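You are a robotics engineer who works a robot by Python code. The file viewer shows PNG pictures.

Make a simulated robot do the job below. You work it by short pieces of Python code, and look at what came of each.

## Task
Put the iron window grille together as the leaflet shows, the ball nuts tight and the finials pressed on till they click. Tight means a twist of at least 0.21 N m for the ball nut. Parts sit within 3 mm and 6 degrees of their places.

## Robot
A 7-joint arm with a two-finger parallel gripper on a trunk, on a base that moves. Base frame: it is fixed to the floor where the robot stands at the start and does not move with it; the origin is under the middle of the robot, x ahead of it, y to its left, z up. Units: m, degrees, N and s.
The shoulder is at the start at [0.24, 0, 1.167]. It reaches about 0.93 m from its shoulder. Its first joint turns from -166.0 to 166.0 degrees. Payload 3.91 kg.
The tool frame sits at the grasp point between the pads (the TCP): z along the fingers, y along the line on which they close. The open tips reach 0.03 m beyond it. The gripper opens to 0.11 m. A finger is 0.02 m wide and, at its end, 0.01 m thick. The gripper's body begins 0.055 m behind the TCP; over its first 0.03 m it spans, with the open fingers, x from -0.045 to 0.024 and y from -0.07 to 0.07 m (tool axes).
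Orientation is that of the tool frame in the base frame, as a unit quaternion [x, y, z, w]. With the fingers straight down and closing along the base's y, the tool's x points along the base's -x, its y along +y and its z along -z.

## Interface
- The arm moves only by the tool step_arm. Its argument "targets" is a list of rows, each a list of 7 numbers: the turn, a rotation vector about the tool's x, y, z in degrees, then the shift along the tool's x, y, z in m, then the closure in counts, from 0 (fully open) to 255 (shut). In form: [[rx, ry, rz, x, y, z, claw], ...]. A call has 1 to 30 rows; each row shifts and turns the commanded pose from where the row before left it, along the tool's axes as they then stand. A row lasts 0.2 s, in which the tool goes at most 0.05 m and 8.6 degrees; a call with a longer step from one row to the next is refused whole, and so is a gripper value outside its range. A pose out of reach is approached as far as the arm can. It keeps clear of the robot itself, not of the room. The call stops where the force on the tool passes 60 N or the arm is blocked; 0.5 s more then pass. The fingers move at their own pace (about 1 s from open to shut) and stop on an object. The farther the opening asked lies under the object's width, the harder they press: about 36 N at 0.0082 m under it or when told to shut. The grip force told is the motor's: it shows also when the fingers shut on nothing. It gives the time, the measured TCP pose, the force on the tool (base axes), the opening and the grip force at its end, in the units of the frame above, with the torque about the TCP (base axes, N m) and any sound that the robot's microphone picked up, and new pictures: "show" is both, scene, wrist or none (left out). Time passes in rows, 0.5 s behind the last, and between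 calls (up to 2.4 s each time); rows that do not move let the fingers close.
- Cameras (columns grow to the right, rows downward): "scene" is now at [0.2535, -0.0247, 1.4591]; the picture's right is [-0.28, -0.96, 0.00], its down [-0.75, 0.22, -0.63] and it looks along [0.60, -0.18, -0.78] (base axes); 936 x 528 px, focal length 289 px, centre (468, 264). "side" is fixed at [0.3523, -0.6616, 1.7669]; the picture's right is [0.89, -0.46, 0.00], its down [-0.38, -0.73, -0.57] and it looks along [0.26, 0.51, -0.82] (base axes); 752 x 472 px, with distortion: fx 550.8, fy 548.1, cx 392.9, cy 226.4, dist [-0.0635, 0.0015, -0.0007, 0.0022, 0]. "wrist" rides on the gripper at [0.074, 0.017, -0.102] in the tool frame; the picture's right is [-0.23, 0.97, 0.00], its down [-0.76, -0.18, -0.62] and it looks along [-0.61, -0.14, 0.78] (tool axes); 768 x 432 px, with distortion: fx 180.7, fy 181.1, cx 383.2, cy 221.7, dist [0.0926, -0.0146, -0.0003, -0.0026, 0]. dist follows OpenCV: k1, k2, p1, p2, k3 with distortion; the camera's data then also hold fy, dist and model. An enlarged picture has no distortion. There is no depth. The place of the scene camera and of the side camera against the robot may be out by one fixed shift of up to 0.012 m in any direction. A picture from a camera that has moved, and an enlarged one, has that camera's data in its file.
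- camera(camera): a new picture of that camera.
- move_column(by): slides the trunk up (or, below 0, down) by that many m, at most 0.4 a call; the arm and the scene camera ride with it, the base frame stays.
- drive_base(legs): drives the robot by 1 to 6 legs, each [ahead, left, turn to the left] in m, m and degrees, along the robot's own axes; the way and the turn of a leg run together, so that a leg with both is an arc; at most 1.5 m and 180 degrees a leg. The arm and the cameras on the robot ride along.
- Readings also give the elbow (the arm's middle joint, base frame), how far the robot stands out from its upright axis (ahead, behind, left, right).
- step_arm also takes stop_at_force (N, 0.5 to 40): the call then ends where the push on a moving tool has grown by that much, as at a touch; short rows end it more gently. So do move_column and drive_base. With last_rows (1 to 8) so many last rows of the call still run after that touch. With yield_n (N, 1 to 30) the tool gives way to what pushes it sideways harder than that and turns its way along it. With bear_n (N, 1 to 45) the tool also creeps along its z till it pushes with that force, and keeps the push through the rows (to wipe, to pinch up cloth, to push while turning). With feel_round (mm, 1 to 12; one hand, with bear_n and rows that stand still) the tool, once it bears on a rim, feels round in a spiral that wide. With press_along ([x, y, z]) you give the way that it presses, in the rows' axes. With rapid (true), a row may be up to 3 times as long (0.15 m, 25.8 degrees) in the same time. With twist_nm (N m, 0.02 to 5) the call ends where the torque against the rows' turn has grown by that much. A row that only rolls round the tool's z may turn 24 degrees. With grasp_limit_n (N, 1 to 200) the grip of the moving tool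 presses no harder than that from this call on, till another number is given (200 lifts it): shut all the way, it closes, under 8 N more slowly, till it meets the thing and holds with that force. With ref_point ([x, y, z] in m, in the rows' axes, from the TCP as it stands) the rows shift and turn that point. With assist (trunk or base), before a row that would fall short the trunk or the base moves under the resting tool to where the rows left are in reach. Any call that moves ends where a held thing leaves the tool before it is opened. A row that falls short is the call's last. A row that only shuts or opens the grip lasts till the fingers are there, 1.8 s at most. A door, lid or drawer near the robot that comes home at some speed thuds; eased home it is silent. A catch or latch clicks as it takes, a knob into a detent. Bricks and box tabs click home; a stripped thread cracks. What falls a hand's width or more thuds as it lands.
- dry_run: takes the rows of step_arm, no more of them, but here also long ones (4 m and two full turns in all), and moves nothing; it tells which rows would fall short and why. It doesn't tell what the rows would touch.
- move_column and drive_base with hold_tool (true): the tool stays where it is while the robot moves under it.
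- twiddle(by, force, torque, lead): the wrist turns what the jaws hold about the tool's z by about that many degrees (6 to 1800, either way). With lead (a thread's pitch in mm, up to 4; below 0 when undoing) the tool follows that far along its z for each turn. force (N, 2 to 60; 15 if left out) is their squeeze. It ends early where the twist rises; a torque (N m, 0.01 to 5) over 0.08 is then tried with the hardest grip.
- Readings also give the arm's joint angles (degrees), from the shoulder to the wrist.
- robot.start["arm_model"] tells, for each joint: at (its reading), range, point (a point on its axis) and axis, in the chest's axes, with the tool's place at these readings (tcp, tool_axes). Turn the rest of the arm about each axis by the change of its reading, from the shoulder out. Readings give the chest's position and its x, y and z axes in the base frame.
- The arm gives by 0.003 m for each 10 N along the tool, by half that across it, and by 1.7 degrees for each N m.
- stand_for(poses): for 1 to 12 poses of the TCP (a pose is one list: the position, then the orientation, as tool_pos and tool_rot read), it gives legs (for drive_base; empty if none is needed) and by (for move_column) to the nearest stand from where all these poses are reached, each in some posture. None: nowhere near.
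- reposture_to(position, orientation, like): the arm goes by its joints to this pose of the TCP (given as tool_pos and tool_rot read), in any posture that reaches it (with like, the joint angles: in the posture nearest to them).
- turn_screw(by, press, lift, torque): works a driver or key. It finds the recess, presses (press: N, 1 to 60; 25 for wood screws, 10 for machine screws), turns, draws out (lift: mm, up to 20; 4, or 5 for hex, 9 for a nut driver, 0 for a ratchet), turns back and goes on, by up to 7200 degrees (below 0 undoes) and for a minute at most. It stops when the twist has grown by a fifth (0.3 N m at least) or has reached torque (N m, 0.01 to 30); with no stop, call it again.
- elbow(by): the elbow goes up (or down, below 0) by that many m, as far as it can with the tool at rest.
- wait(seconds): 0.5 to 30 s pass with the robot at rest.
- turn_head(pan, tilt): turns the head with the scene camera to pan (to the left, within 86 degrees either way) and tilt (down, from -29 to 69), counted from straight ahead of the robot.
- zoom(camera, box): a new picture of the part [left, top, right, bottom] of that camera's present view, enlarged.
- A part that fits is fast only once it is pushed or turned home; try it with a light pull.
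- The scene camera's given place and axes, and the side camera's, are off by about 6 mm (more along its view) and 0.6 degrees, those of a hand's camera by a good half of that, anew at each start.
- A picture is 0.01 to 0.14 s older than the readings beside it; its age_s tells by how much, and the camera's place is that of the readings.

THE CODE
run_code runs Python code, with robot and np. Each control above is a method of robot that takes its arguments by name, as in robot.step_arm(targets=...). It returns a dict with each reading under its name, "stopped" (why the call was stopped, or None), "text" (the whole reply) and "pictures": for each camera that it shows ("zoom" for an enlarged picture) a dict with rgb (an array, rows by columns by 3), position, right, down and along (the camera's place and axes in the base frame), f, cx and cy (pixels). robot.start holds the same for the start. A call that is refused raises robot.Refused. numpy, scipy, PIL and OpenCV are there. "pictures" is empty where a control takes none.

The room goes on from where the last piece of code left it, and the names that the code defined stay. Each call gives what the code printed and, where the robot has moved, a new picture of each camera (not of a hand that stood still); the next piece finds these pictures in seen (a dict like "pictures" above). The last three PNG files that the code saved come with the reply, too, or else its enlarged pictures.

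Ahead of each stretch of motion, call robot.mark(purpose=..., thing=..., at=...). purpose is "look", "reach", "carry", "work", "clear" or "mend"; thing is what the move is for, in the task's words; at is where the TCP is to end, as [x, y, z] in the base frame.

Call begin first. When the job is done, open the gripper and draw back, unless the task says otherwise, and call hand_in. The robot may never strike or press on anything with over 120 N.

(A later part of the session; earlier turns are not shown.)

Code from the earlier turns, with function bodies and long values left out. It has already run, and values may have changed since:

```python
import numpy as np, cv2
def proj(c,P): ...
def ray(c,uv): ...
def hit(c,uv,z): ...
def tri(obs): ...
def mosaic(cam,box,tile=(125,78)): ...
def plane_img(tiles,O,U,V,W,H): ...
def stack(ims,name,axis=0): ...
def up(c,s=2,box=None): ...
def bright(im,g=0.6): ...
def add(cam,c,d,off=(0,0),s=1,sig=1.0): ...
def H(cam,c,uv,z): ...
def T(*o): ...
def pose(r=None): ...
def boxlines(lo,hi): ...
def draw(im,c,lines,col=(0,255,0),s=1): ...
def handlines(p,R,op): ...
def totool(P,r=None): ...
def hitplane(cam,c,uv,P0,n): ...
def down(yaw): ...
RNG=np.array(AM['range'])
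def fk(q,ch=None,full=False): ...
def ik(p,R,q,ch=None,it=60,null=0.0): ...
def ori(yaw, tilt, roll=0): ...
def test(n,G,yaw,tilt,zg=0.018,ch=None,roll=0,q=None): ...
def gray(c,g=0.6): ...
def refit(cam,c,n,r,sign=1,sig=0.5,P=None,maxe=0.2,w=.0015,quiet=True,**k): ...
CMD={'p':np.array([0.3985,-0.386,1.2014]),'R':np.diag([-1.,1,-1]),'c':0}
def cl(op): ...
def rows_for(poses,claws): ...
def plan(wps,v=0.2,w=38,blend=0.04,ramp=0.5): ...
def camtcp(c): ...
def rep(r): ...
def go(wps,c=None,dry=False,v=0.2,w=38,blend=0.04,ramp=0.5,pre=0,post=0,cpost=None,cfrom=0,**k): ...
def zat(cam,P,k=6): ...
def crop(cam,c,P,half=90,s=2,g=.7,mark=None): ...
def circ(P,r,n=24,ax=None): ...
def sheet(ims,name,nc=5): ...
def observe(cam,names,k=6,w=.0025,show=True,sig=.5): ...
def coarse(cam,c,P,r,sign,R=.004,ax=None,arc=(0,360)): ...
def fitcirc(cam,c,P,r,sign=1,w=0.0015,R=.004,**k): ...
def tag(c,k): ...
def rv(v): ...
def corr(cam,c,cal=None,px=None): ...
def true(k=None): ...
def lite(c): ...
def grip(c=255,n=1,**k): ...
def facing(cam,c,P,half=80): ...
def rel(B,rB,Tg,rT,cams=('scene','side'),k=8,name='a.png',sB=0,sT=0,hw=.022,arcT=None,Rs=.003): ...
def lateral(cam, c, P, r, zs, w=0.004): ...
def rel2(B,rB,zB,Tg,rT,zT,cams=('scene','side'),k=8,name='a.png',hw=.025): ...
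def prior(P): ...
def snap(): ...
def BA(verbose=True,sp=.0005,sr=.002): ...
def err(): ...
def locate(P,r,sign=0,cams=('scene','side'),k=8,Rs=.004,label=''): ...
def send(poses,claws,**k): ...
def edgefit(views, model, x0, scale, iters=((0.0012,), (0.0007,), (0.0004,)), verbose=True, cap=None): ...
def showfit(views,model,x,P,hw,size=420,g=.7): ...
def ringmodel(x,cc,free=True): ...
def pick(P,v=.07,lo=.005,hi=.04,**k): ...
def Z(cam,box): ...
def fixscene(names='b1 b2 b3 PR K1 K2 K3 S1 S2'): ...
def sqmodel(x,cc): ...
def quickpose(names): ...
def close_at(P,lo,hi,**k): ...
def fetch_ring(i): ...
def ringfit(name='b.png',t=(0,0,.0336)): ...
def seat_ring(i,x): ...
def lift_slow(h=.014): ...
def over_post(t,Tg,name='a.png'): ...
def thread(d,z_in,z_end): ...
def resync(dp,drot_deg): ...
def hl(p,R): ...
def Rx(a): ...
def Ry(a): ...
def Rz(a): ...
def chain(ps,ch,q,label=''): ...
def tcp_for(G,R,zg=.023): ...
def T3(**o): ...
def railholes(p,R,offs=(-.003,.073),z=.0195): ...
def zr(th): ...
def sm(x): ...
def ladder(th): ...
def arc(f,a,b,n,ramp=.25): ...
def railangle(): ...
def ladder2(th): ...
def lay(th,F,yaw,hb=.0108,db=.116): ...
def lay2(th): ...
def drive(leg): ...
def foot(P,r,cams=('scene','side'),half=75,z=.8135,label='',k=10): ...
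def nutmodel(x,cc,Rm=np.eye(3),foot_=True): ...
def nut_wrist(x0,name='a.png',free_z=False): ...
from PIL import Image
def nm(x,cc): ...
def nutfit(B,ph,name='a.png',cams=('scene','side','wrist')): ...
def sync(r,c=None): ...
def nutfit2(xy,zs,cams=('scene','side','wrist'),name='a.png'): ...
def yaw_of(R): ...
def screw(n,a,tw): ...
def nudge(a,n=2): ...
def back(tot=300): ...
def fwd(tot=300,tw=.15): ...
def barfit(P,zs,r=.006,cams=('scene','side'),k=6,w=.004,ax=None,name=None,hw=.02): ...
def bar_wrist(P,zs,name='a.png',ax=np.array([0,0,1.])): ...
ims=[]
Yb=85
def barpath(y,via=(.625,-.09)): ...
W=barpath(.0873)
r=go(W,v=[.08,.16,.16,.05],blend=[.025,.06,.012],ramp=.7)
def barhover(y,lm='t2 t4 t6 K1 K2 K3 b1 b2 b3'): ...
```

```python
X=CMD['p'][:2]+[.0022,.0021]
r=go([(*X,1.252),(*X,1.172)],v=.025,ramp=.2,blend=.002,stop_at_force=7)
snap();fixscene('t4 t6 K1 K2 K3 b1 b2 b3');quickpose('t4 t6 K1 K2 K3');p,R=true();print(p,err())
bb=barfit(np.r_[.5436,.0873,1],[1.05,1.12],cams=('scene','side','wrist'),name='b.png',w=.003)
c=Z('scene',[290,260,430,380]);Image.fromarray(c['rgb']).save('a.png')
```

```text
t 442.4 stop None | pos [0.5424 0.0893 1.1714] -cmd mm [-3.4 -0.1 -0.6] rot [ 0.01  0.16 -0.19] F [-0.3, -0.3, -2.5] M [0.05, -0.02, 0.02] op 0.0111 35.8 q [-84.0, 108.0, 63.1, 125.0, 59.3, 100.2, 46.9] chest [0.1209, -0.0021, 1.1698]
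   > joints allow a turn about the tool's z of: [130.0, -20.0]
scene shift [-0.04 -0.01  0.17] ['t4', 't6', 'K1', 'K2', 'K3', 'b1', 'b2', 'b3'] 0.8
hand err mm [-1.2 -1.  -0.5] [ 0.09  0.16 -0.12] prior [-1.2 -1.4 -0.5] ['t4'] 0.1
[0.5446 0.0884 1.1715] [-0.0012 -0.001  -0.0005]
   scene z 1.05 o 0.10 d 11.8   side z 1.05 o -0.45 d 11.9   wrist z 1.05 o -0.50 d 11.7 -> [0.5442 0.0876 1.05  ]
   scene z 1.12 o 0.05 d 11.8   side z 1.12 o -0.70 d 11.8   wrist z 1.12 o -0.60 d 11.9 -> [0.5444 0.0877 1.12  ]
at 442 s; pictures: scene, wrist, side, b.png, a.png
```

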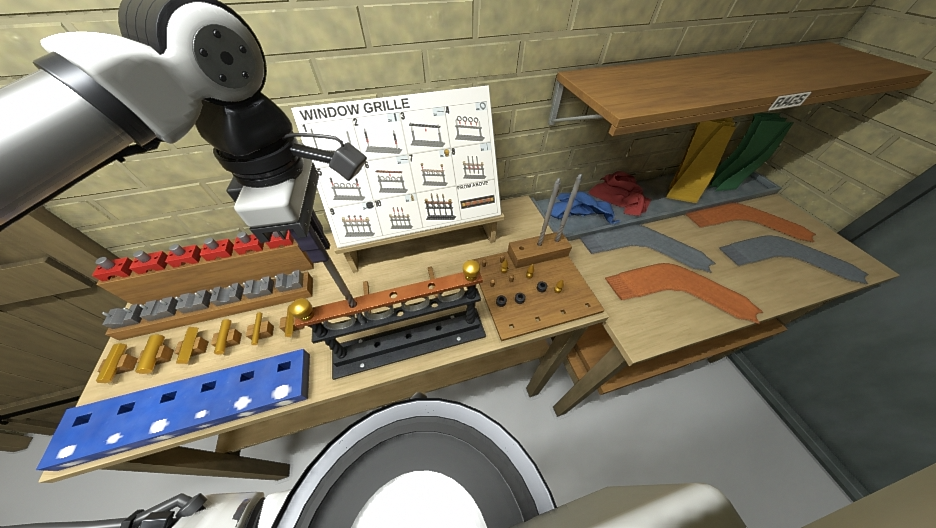

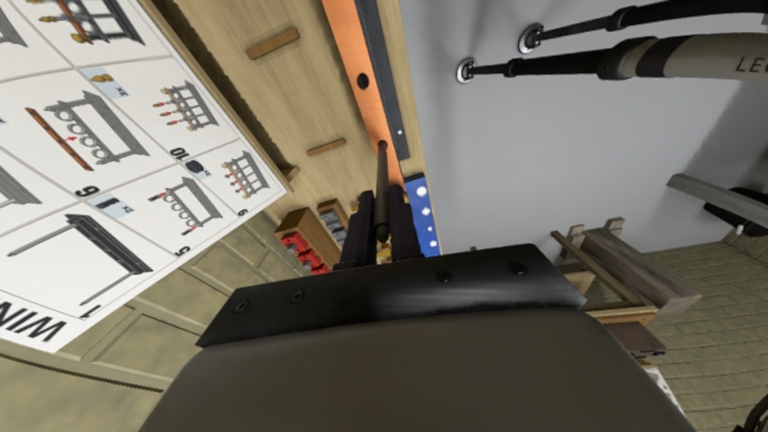

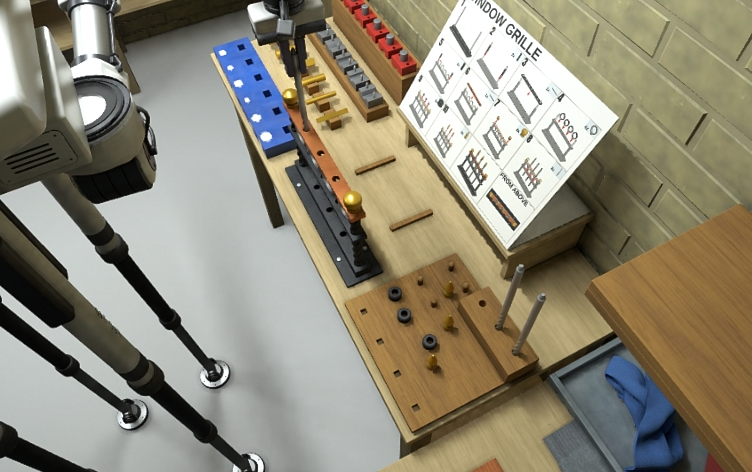

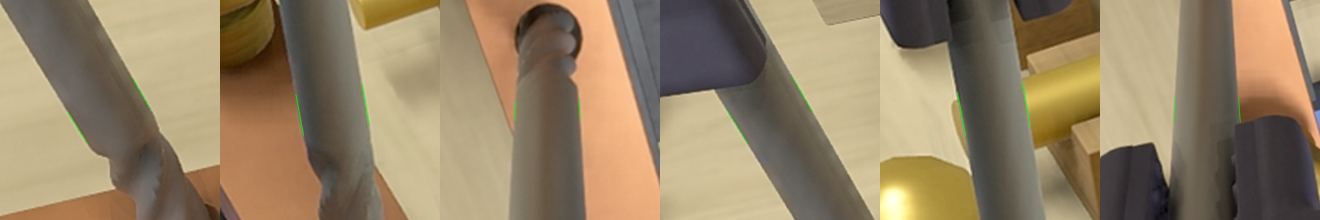

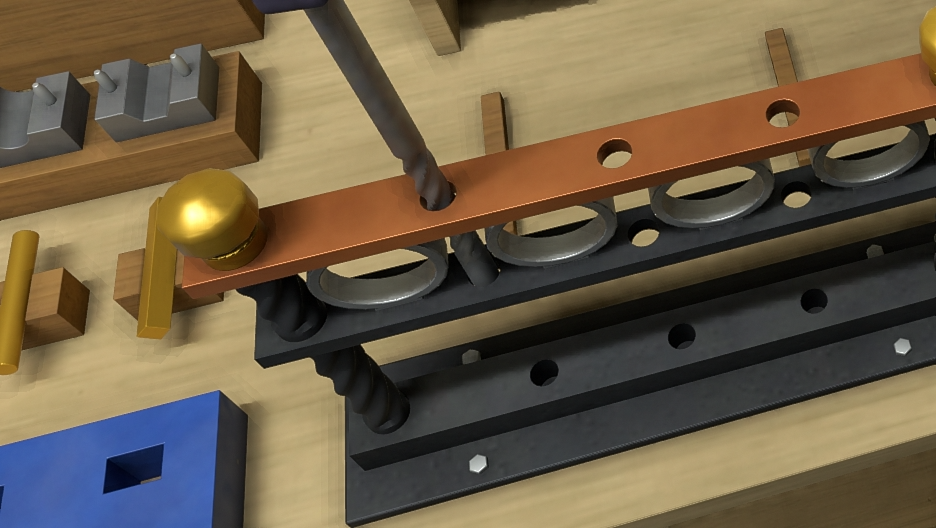

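```python
X=CMD['p'][:2]-[.0004,.0003]
r=go([(*X,1.083)],v=.07,ramp=.3);assert not r['stopped'] and np.linalg.norm(r['ft_force'])<10
r=go([(*X,1.043)],v=.025,ramp=.2,stop_at_force=6)
snap();fixscene('t4 t6 K1 K2 K3 b2 b3');quickpose('t4 t6 K1 K2 K3');p,R=true();print(p,err(),'tip z',p[2]-.242)
c=Z('scene',[290,260,430,380]);Image.fromarray(c['rgb']).save('a.png')
c=zat('wrist',p,3);Image.fromarray(bright(c['rgb'],.6)).save('b.png')
```

```text
t 444.4 stop None | pos [0.5408 0.0878 1.0835] -cmd mm [-4.6 -1.3  0.5] rot [ 0.01  0.16 -0.11] F [-0.4, 0.1, -1.7] M [-0.03, -0.02, 0.01] op 0.0111 36.5 q [-84.4, 102.2, 73.9, 132.4, 70.0, 93.4, 44.7] chest [0.1209, -0.0022, 1.1698]
   > joints allow a turn about the tool's z of: [130.0, -60.0]
t 446.9 stop stopped in row 10: the force on the tool changed by as much as was asked; the commanded pose now lies on the row's line, as far along as the tool got | pos [0.542  0.0883 1.054 ] -cmd mm [-3.4 -0.8  0.2] rot [ 0.01  0.16 -0.19] F [-0.6, -0.5, -2.2] M [0.02, 0.0, 0.03] op 0.0111 36.1 q [-84.3, 100.4, 78.2, 133.8, 74.3, 91.3, 44.3] chest [0.1206, -0.0022, 1.1697]
   > joints allow a turn about the tool's z of: [130.0, -90.0]
   > stopped in row 10: the force on the tool changed by as much as was asked; the commanded pose now lies on the row's line, as far along as the tool got
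scene shift [-0.07 -0.04  0.23] ['t4', 't6', 'K1', 'K2', 'K3', 'b2', 'b3'] 0.8
hand err mm [-1.2 -1.5 -0.3] [ 0.05  0.14 -0.11] prior [-1.5 -1.8 -0.3] ['t4'] 0.1
[0.5442 0.0876 1.0535] [-0.0012 -0.0015 -0.0003] tip z 0.8115202565958157
at 447 s; pictures: scene, wrist, side, a.png, b.png
```

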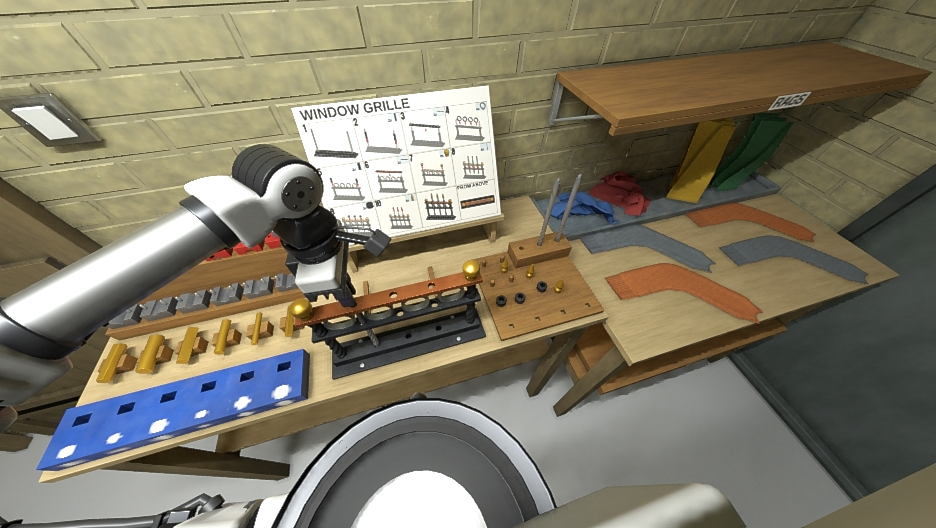

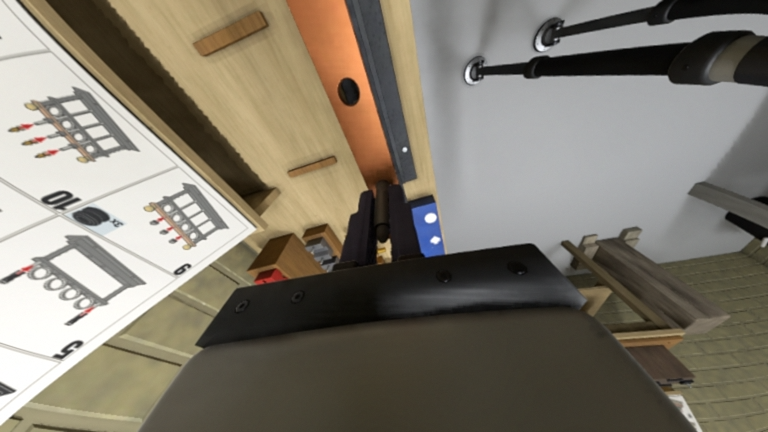

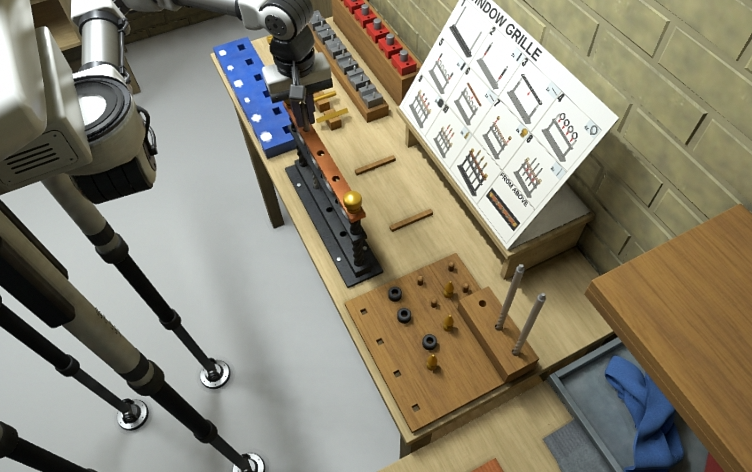

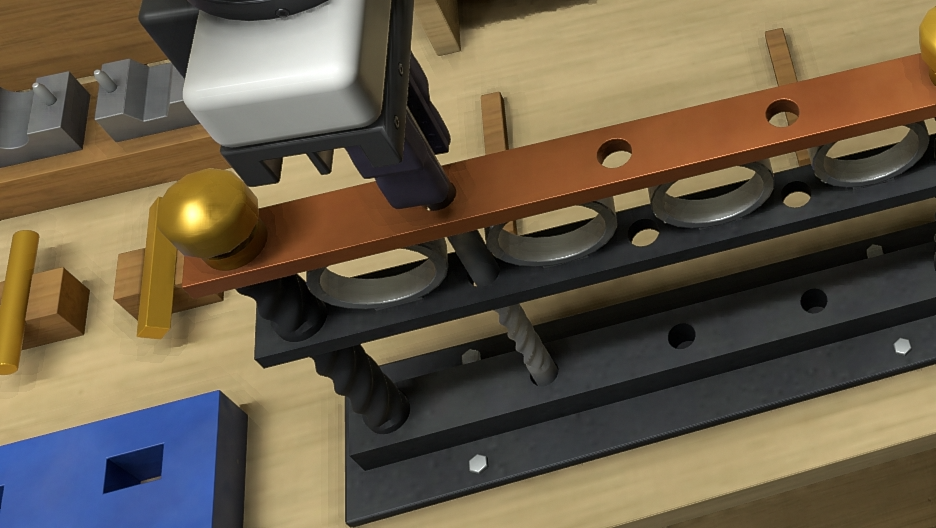

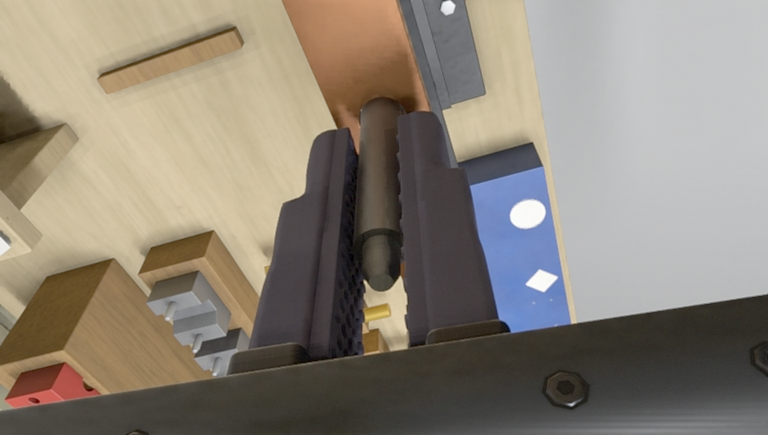

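```python
c1=Z('scene',[545,60,705,150]);c2=Z('side',[570,220,730,320])
Image.fromarray(c1['rgb']).save('b.png');Image.fromarray(c2['rgb']).save('c.png')
```

```text
at 447 s; pictures: b.png, c.png
```

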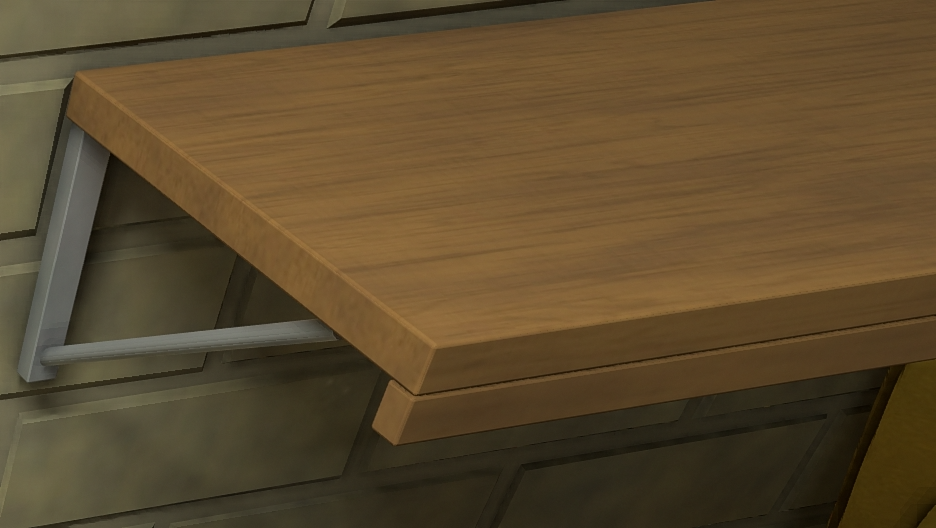

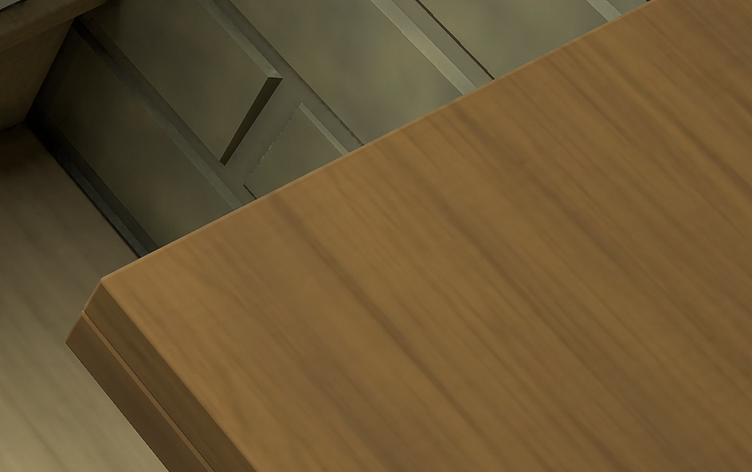

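```python
A,e=tri([(corr('scene',c1),np.array([435,347.])),(corr('side',c2),np.array([102,278.]))]);print(A,e)
B_,e=tri([(corr('scene',c1),np.array([396,445.])),(corr('side',c2),np.array([66,342.]))]);print(B_,e)
n=np.array([0,0,1.])
print(hitplane('scene',c1,np.array([78,72.]),A,n),hitplane('scene',c1,np.array([935,273.]),A,n))
Image.fromarray(c1['rgb'][::4,::4]).save('a.png')
```

```text
[ 0.709  -0.4831  1.1813] [0.0003, 0.0003]
[ 0.7089 -0.4837  1.1468] [0.0001, 0.0001]
[ 0.968  -0.4843  1.1813] [ 0.708  -0.691   1.1813]
at 447 s; pictures: a.png
```

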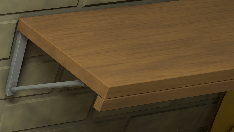

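```python
robot.mark(purpose='clear',thing='first bar',at=[.5436,.0873,1.125])
r=grip(cl(.032))
resync([-.0008,-.001,-.0002],[.03,.1,-.12])
P=np.array([.7037,-.3797,1.0435]);Yb=75
robot.mark(purpose='reach',thing='second bar',at=P.tolist())
W=[((CMD['p'][0],CMD['p'][1],1.14),CMD['R']),((.7037,-.3797,1.13),ori(Yb,0)),((.7037,-.3797,1.099),ori(Yb,0))]
r=go(W,v=[.12,.24,.08],w=42,blend=[.025,.025])
snap();quickpose('K1 K2 K3');p,R=true();print(p,err())
bar_wrist(P,[.95,1.0,1.04])
```

```text
t 447.6 stop None | pos [0.5426 0.0887 1.0536] -cmd mm [-2.8 -0.4 -0.2] rot [ 0.    0.   -0.19] F [0.6, 1.4, -0.5] M [0.0, -0.01, 0.01] op 0.0324 0.1 q [-84.3, 100.4, 78.1, 133.8, 74.1, 91.4, 44.3] chest [0.1208, -0.0021, 1.1698]
   > mean force: [0.2, -0.15, -0.9]
   > joints allow a turn about the tool's z of: [130.0, -90.0]
t 451.7 stop None | pos [ 0.7037 -0.3785  1.0994] -cmd mm [0.  1.2 0.4] rot [ 0.07 -0.09  0.46] F [-0.4, -0.3, 0.3] M [-0.03, -0.01, 0.03] op 0.0324 0.0 q [1.3, 105.8, 90.5, 71.2, 75.1, 94.5, 31.5] chest [0.1208, -0.0021, 1.17]
   > joints allow a turn about the tool's z of: [140.0, -210.0]
hand err mm [1.5 1.3 0.6] [ 0.05 -0.2   0.48] prior [1.5 1.2 0.6] ['K1', 'K2', 'K3'] 0.2
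[ 0.7052 -0.3784  1.0996] [0.0015 0.0013 0.0006]
wrist z 0.95 o 0.00 d 12.0 [-0.89  0.46]
wrist z 1.0 o -0.10 d 12.0 [-0.89  0.46]
wrist z 1.04 o -0.20 d 11.9 [-0.89  0.46]
at 452 s; pictures: scene, wrist, side, a.png
```

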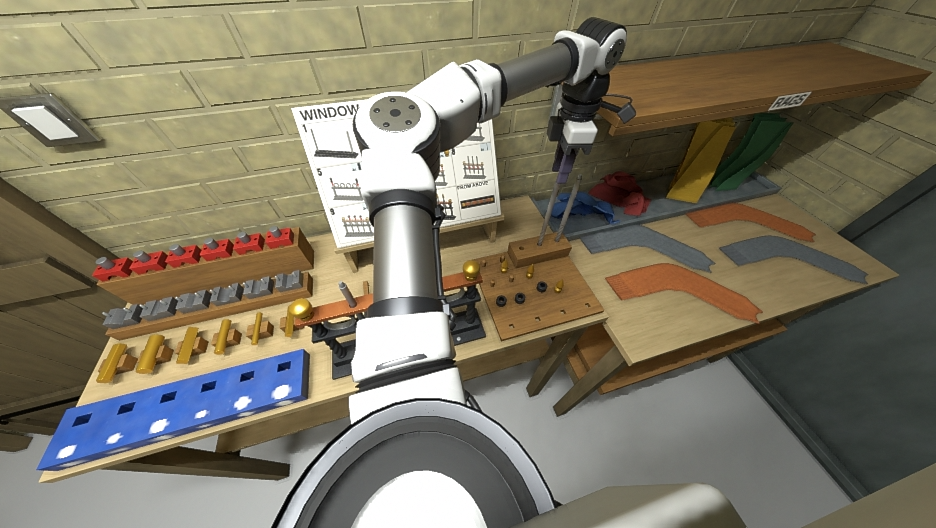

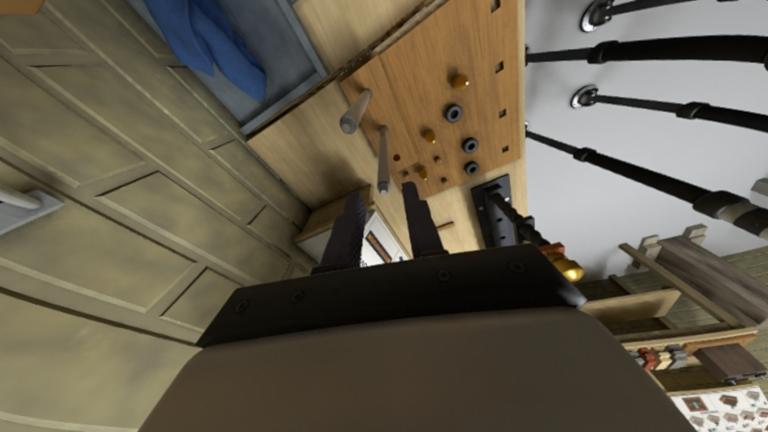

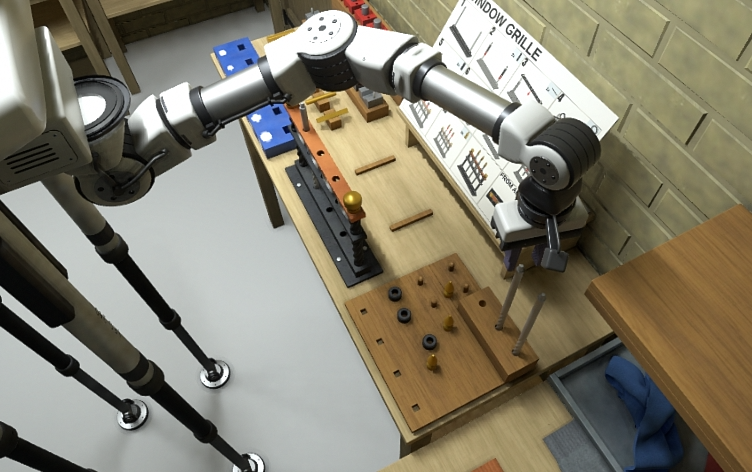

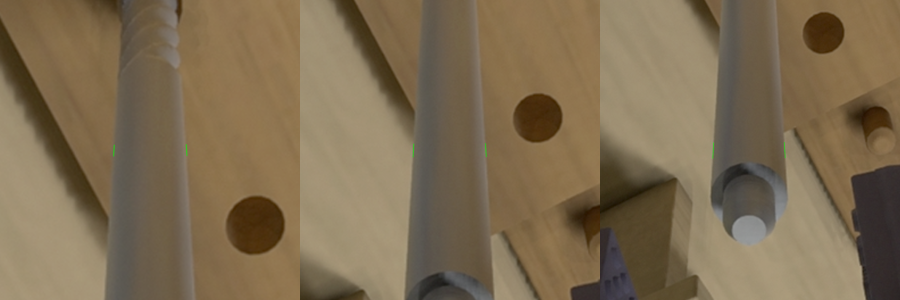

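```python
G=P-err()*[.8,.6,.5]
r=go([(G[0],G[1],1.09),G],v=.07,ramp=.3,blend=.005)
snap();quickpose('K1 K2 K3');p,R=true();print(p,err())
close_at(P,.008,.014)
robot.mark(purpose='carry',thing='second bar',at=[.5436,.0173,1.0535])
r=go([CMD['p']+[0,0,.05]],v=.03,ramp=.3,stop_at_force=10)
snap();quickpose('K1 K2 K3');p,R=true();print(p,err())
bb=barfit(p,[.97,1.035],cams=('scene','side','wrist'))
c=zat('wrist',p,3);Image.fromarray(bright(c['rgb'],.6)).save('b.png')
```

```text
t 453.1 stop None | pos [ 0.7025 -0.3795  1.0438] -cmd mm [-0.   1.   0.6] rot [ 0.07 -0.09  0.46] F [0.2, 0.1, 0.7] M [0.0, 0.0, 0.01] op 0.0324 0.0 q [0.7, 101.9, 93.3, 74.2, 77.9, 90.0, 29.9] chest [0.1208, -0.0021, 1.17]
   > joints allow a turn about the tool's z of: [140.0, -210.0]
hand err mm [1.4 0.7 0.7] [ 0.06 -0.2   0.47] prior [1.2 0.5 0.6] ['K1', 'K2', 'K3'] 0.2
[ 0.7039 -0.3798  1.0439] [0.0014 0.0007 0.0007]
correction mm [-0.2  0.1 -0.4]
t 453.9 stop None | pos [ 0.7023 -0.3795  1.0437] -cmd mm [-0.2  1.   0.5] rot [ 0.16 -0.02  0.05] F [0.5, 0.0, -1.3] M [0.03, 0.1, 0.0] op 0.0114 35.9 q [0.7, 101.8, 93.3, 74.1, 77.9, 90.1, 30.5] chest [0.1208, -0.0021, 1.17]
   > mean force: [0.09, -0.19, -0.08]
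   > joints allow a turn about the tool's z of: [140.0, -210.0]
t 456.6 stop None | pos [ 0.7003 -0.3792  1.0942] -cmd mm [-2.2  1.3  1. ] rot [ 0.14 -0.18  0.05] F [-0.4, 0.3, -1.4] M [0.0, -0.01, 0.0] op 0.0114 35.6 q [1.2, 105.4, 90.7, 72.0, 75.3, 94.0, 31.3] chest [0.121, -0.0022, 1.17]
   > joints allow a turn about the tool's z of: [140.0, -210.0]
hand err mm [0.1 0.9 0.8] [ 0.09 -0.23  0.03] prior [0.1 1.1 0.9] ['K1', 'K2', 'K3'] 0.2
[ 0.7027 -0.3795  1.0941] [0.0001 0.0009 0.0008]
   scene z 0.97 o 0.10 d 12.0   side z 0.97 o -0.40 d 11.8   wrist z 0.97 o -0.65 d 12.8 -> [ 0.7032 -0.3798  0.97  ]
   scene z 1.035 o -0.10 d 12.0   side z 1.035 o -0.20 d 12.0   wrist z 1.035 o -0.15 d 11.9 -> [ 0.7027 -0.3797  1.035 ]
at 457 s; pictures: scene, wrist, side, b.png
```

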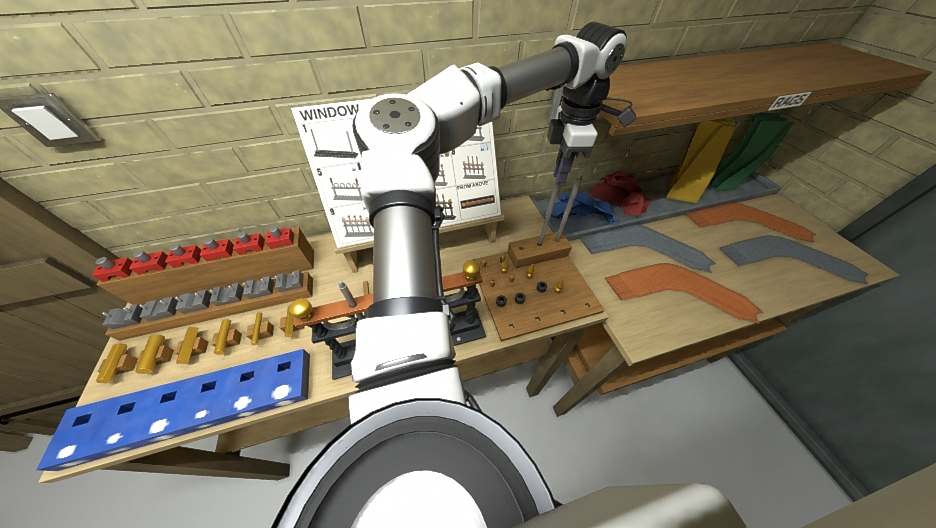

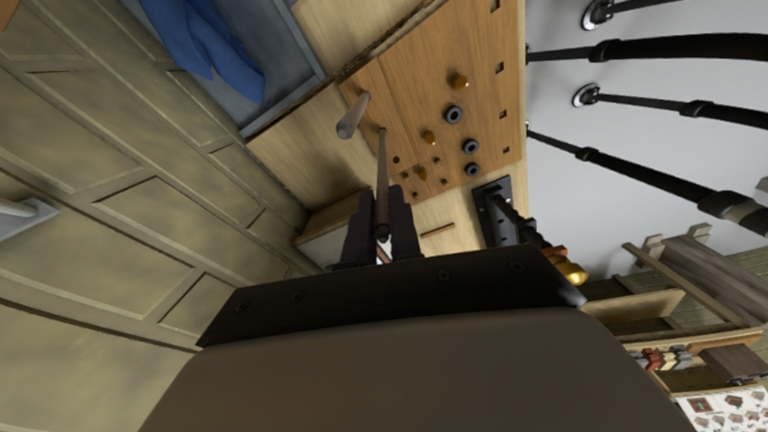

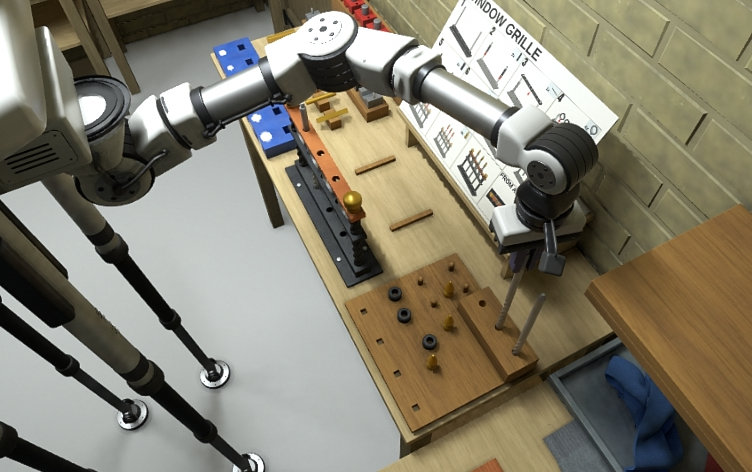

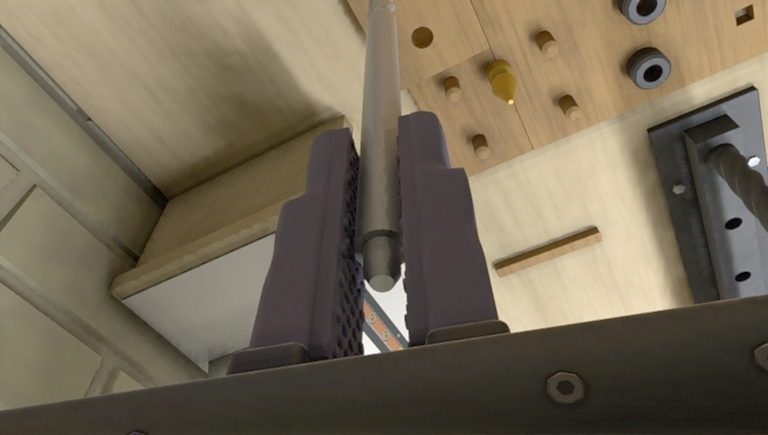

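```python
W=barpath(.0173,via=(.62,-.125))
r=go(W,v=[.08,.16,.16,.05],blend=[.025,.06,.012],ramp=.7)
f,Q=barhover(.0173,'t4 t6 K1 K2 K3 b2 b3')
```

```text
t 461.5 stop None | pos [0.5405 0.0194 1.2584] -cmd mm [-3.1  2.1  1.4] rot [ 0.14 -0.18  0.05] F [-0.4, 0.4, -3.4] M [-0.02, 0.05, -0.02] op 0.0114 35.7 q [-70.6, 111.7, 52.5, 117.4, 51.6, 109.3, 44.0] chest [0.121, -0.0021, 1.17]
   > joints allow a turn about the tool's z of: [130.0, -20.0]
scene shift [-0.02  0.03  0.12] ['t4', 't6', 'K1', 'K2', 'K3', 'b2', 'b3'] 0.8
hand err mm [-1.3  0.9  0.8] [ 0.2  -0.23  0.02] prior [-1.1  1.1  1. ] ['t4', 't6', 'b3'] 9.9
[0.5423 0.0182 1.2578] [-0.0013  0.0009  0.0008]
   scene z 1.032 o 0.20 d 11.8   side z 1.032 o -0.50 d 11.7   wrist z 1.032 o -0.45 d 11.8 -> [0.543  0.0185 1.0318]
   scene z 1.141 o 0.45 d 11.9   side z 1.141 o -0.05 d 11.9   wrist z 1.141 o -0.25 d 11.8 -> [0.5427 0.0187 1.1408]
   scene z 1.211 o 0.55 d 11.8   side z 1.211 o 0.20 d 11.9   wrist z 1.211 o -0.10 d 11.8 -> [0.5425 0.0187 1.2108]
lean deg (dx/dz,dy/dz) [-0.16  0.08] tip xy [0.543  0.0185] off mm [-0.6  1.2]
at 462 s; pictures: scene, wrist, side, b.png, a.png
```

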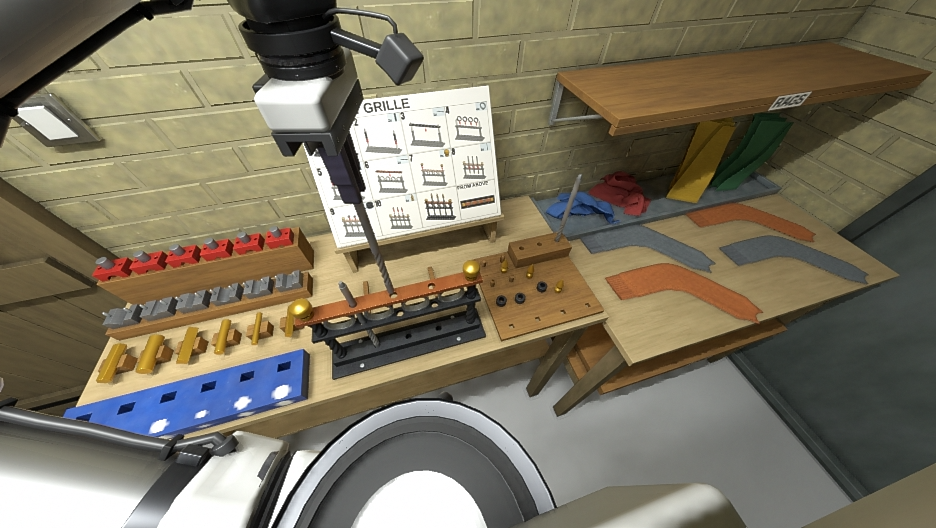

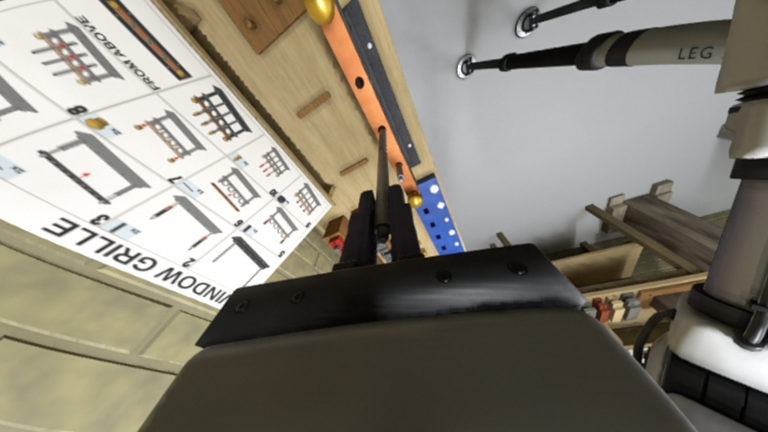

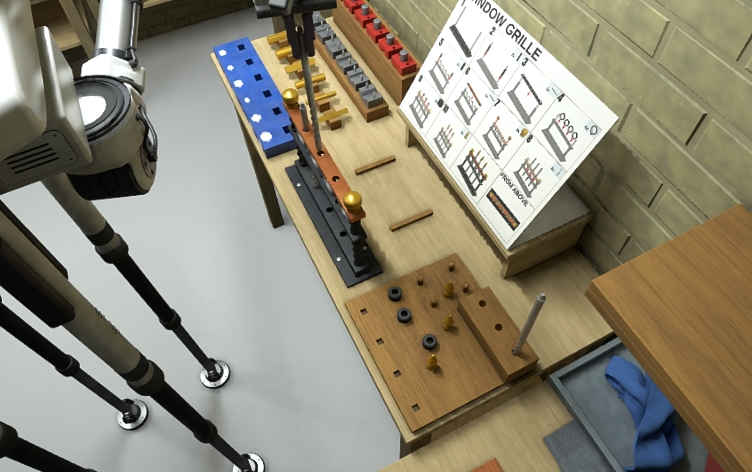

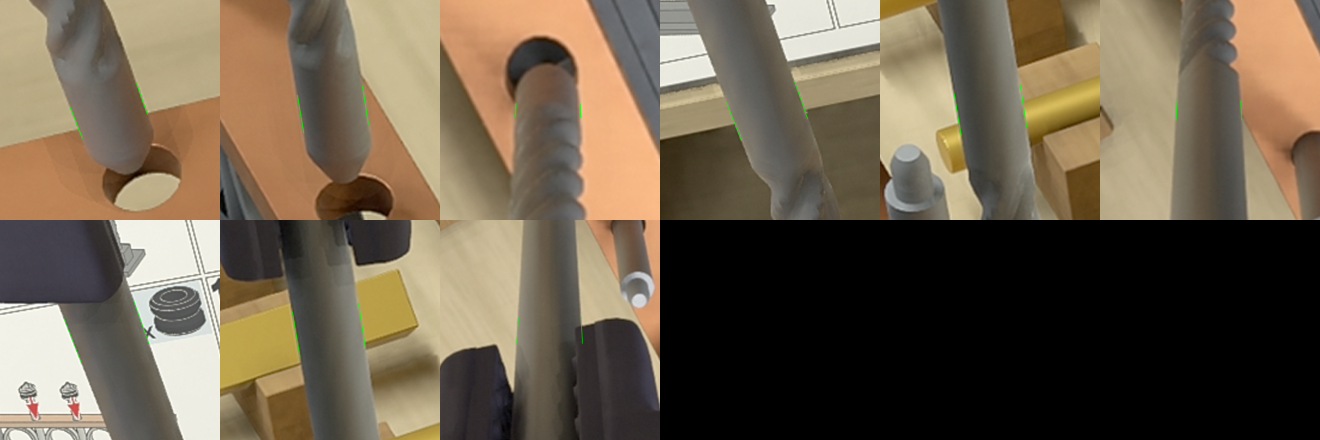

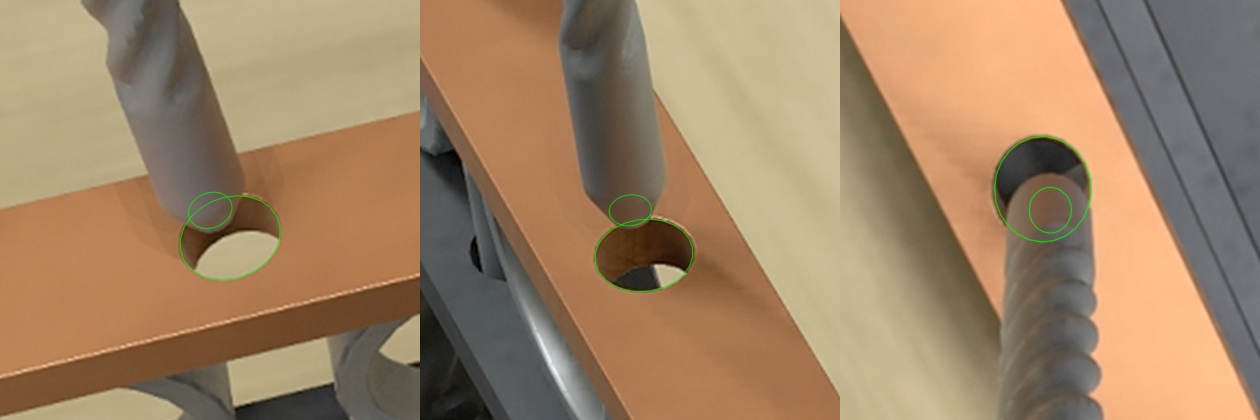

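```python
def feed(off,dz=0):
    X=CMD['p'][:2]-off
    r=go([(*X,1.252+dz),(*X,1.172+dz)],v=.025,ramp=.2,blend=.002,stop_at_force=7);assert not r['stopped'],'caught'
    r=go([(*X,1.081+dz)],v=.07,ramp=.3);assert not r['stopped'] and np.linalg.norm(r['ft_force'])<10
    return go([(*X,1.047+dz)],v=.025,ramp=.2,stop_at_force=6)
r=feed(np.array([-.0005,.0012]))
snap();fixscene('t6 K1 K2 K3 b3');quickpose('t6 K1 K2 K3');p,R=true();print(p,err(),'tip z',p[2]-.242)
c=Z('scene',[320,250,480,380]);Image.fromarray(c['rgb']).save('a.png')
```

```text
t 465.7 stop None | pos [0.5417 0.0176 1.1729] -cmd mm [-2.4  1.5  0.9] rot [-0.02 -0.16  0.05] F [-0.2, 0.5, -1.7] M [0.02, -0.04, 0.0] op 0.0114 36.1 q [-71.6, 105.3, 60.3, 127.2, 59.4, 102.7, 41.9] chest [0.121, -0.0021, 1.17]
   > joints allow a turn about the tool's z of: [130.0, -40.0]
t 467.9 stop None | pos [0.5418 0.0191 1.0828] -cmd mm [-2.3  3.   1.8] rot [ 0.14 -0.18  0.05] F [0.5, 0.0, -2.0] M [0.01, -0.02, -0.02] op 0.0114 36.0 q [-72.7, 99.5, 72.1, 134.7, 70.8, 95.6, 40.5] chest [0.121, -0.0022, 1.1699]
   > joints allow a turn about the tool's z of: [130.0, -100.0]
t 470.3 stop stopped in row 8: the force on the tool changed by as much as was asked; the commanded pose now lies on the row's line, as far along as the tool got | pos [0.542  0.0177 1.0541] -cmd mm [-2.1  1.6  0.2] rot [ 0.03 -0.41  0.05] F [0.0, 1.2, -2.0] M [0.0, -0.02, 0.01] op 0.0114 35.3 q [-72.9, 97.8, 76.3, 136.3, 74.9, 93.6, 40.1] chest [0.1208, -0.0022, 1.1699]
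   > joints allow a turn about the tool's z of: [130.0, -130.0]
   > stopped in row 8: the force on the tool changed by as much as was asked; the commanded pose now lies on the row's line, as far along as the tool got
scene shift [-0.09 -0.02  0.1 ] ['t6', 'K1', 'K2', 'K3', 'b3'] 0.7
hand err mm [-1.5  0.5 -0.1] [ 0.02 -0.32  0.08] prior [-0.2  0.5  0. ] ['t6'] 0.2
[0.5426 0.0166 1.0538] [-0.0015  0.0005 -0.0001] tip z 0.8117816993754841
at 470 s; pictures: scene, wrist, side, a.png
```

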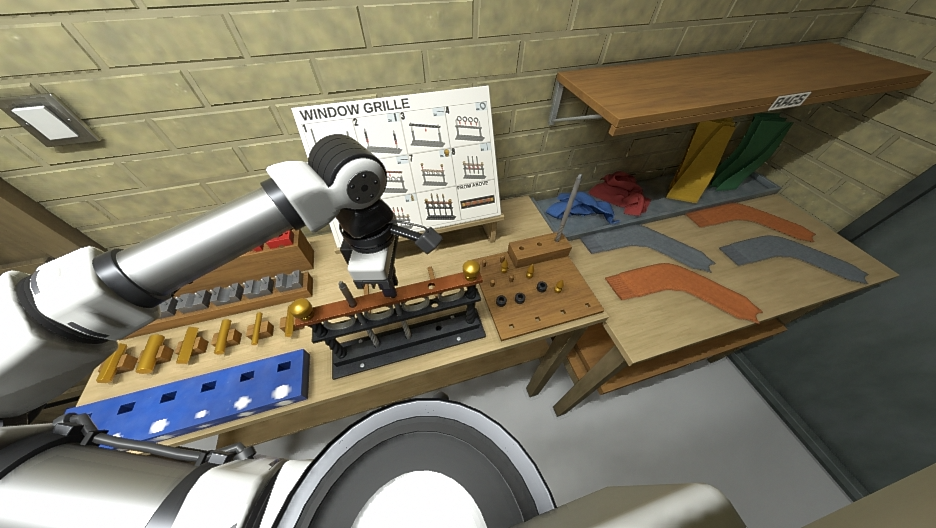

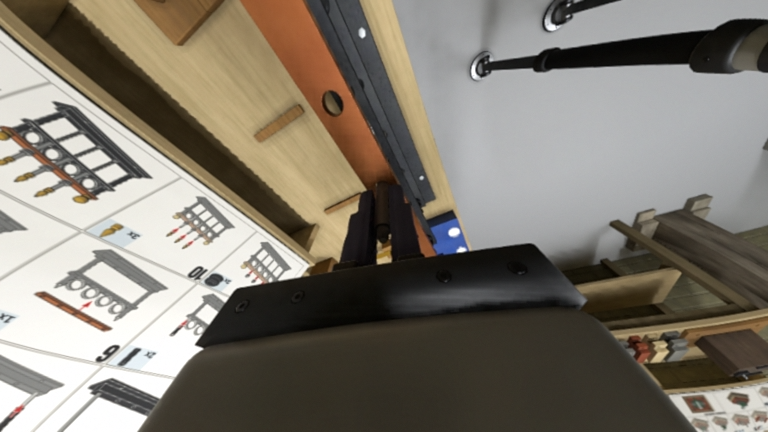

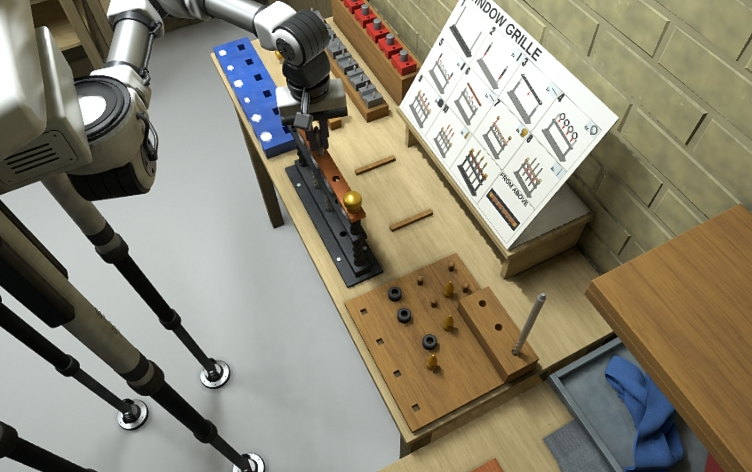

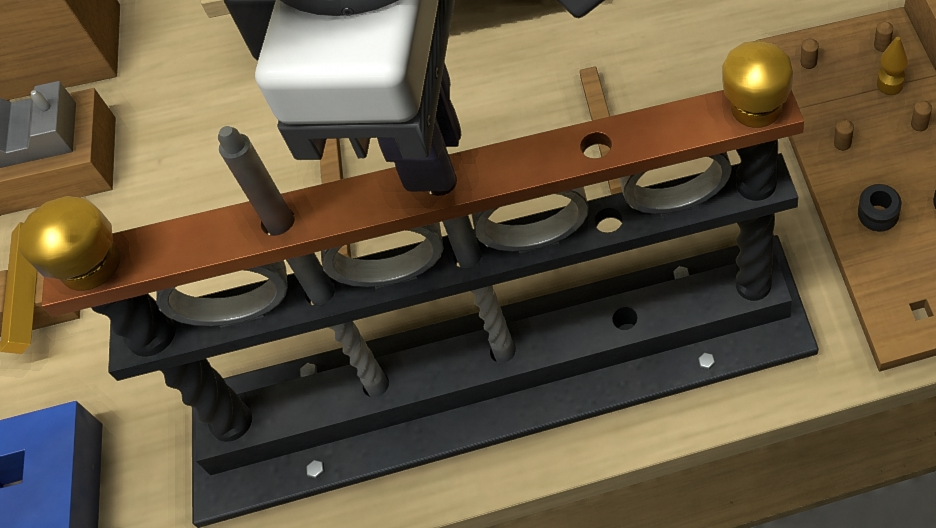

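```python
def boxpts(lo,hi,n=7):
    g=np.stack(np.meshgrid(*[np.linspace(a,b,n) for a,b in zip(lo,hi)]),-1).reshape(-1,3);return g
def cylpts(r,z0,z1):
    t=np.linspace(0,2*np.pi,36);return np.concatenate([np.c_[r*np.cos(t),r*np.sin(t),0*t+z] for z in np.linspace(z0,z1,6)])
HP={'body':boxpts([-.0235,-.058,-.105],[.0235,.058,-.055]),'box':boxpts([-.045,-.024,-.105],[-.02,.024,-.055]),'cam':boxpts([.06,0,-.14],[.10,.035,-.09]),'arm':boxpts([0,-.005,-.17],[.09,.03,-.11]),'wrist':cylpts(.05,-.105,-.28)}
def clear_box(p,R,lo,hi):
    return {k:round(float(np.linalg.norm(np.maximum(np.maximum(np.array(lo)-(p+v@R.T),(p+v@R.T)-np.array(hi)),0),axis=1).min())*1000) for k,v in HP.items()}
R3=ori(68,-18);print(R3[:,2])
Qg=np.array([.7037,-.4337,1.035]);P3=Qg-.009*R3[:,2];o3=P3-Qg;print(P3)
for dz in [0,.03,.06,.1]: print(dz,clear_box(P3+[0,0,dz],R3,[.7085,-1,1.147],[1,-.483,1.182]))
print('at place',clear_box(np.array([.5436,-.0527,1.0445])+o3,R3,[.537,.011,.8],[.55,.0235,1.076]))
W=[((CMD['p'][0],CMD['p'][1],1.14),CMD['R']),((P3[0],P3[1]+.01,1.13),R3),((P3[0],P3[1],1.099),R3)]
go(W+[P3,P3+[0,0,.09],(.62,-.16,1.272),(.5436+o3[0],-.0527+o3[1],1.272),(.5436+o3[0],-.0527+o3[1],1.05)],dry=True)
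```

```text
[-0.1158 -0.2865 -0.9511]
[ 0.7047 -0.4311  1.0436]
0 {'body': 37, 'box': 90, 'cam': 23, 'arm': 18, 'wrist': 34}
0.03 {'body': 28, 'box': 81, 'cam': 23, 'arm': 28, 'wrist': 35}
0.06 {'body': 25, 'box': 76, 'cam': 38, 'arm': 53, 'wrist': 49}
0.1 {'body': 33, 'box': 77, 'cam': 72, 'arm': 90, 'wrist': 81}
at place {'body': 28, 'box': 15, 'cam': 116, 'arm': 84, 'wrist': 63}
36 every row is in reach
at 470 s; pictures: scene, wrist, side
```

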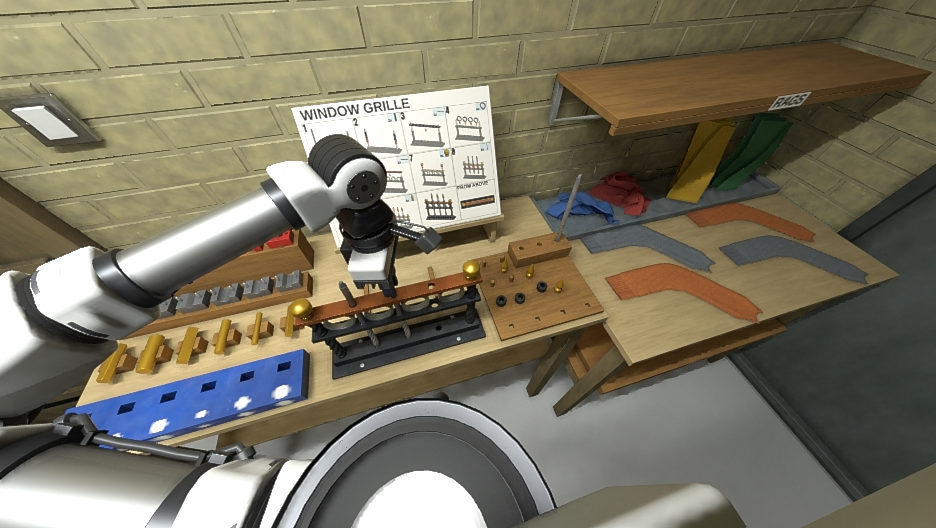

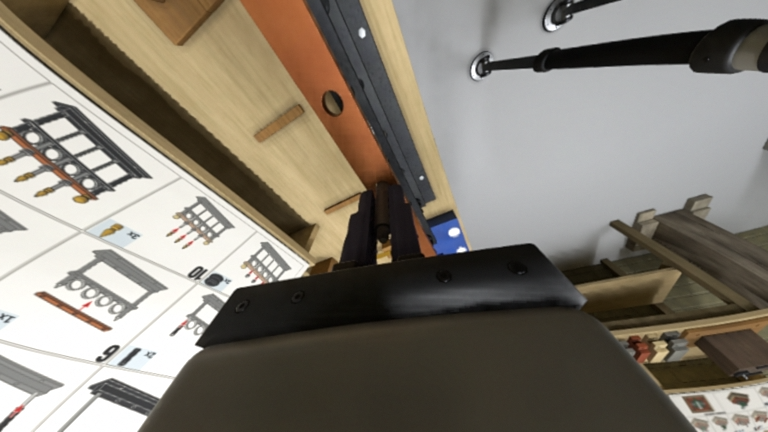

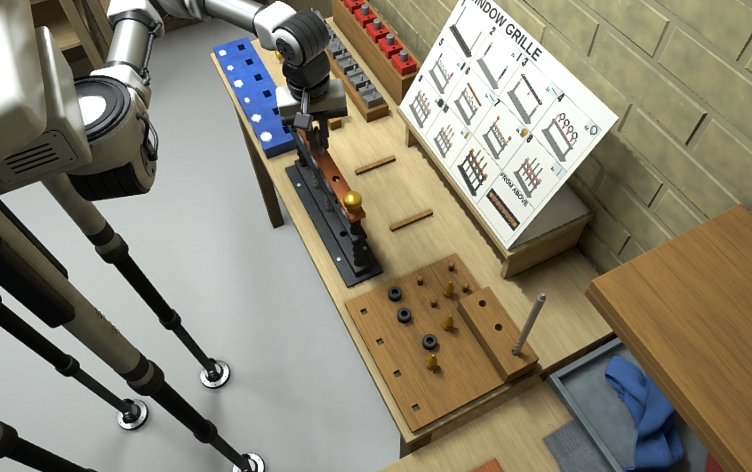

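```python
robot.mark(purpose='clear',thing='second bar',at=[.5436,.0173,1.125])
r=grip(cl(.032))
resync([0,.0005,.0005],[.08,-.18,.05])
robot.mark(purpose='reach',thing='third bar',at=P3.tolist())
W=[((CMD['p'][0],CMD['p'][1],1.14),CMD['R']),((P3[0],P3[1]+.01,1.13),R3),((P3[0],P3[1],1.099),R3)]
r=go(W,v=[.12,.22,.08],w=42,blend=[.025,.025],ramp=.6)
snap();quickpose('K1 K2 K3');p,R=true();print(p,err())
bar_wrist(Qg,[.95,1.0,1.04])
```

```text
t 471.0 stop None | pos [0.5411 0.0182 1.0548] -cmd mm [-3.   2.1  0.9] rot [ 0.03 -0.41  0.05] F [-0.3, -0.2, -0.5] M [-0.02, -0.02, -0.01] op 0.0323 0.1 q [-72.9, 97.8, 76.1, 136.3, 74.8, 93.6, 40.1] chest [0.1208, -0.0021, 1.17]
   > mean force: [0.13, 0.22, -0.93]
   > joints allow a turn about the tool's z of: [130.0, -130.0]
t 475.3 stop None | pos [ 0.7024 -0.432   1.0995] -cmd mm [-2.3 -0.9  0.5] rot [-0.04  0.17  0.1 ] F [-0.9, 0.3, -0.2] M [0.01, 0.0, 0.0] op 0.0323 0.1 q [2.1, 100.5, 85.7, 66.7, 69.7, 84.7, 41.7] chest [0.1208, -0.0021, 1.1699]
   > joints allow a turn about the tool's z of: [130.0, -230.0]
hand err mm [-0.2 -1.2 -0.3] [0.05 0.15 0.14] prior [ 0.  -1.5 -0.4] ['K1', 'K2', 'K3'] 0.4
[ 0.7046 -0.4323  1.0987] [-0.0002 -0.0012 -0.0003]
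wrist z 0.95 o 0.10 d 12.2 [-0.7   0.71]
wrist z 1.0 o 0.10 d 12.2 [-0.7   0.71]
wrist z 1.04 o 0.15 d 12.1 [-0.7   0.71]
at 475 s; pictures: scene, wrist, side, a.png
```

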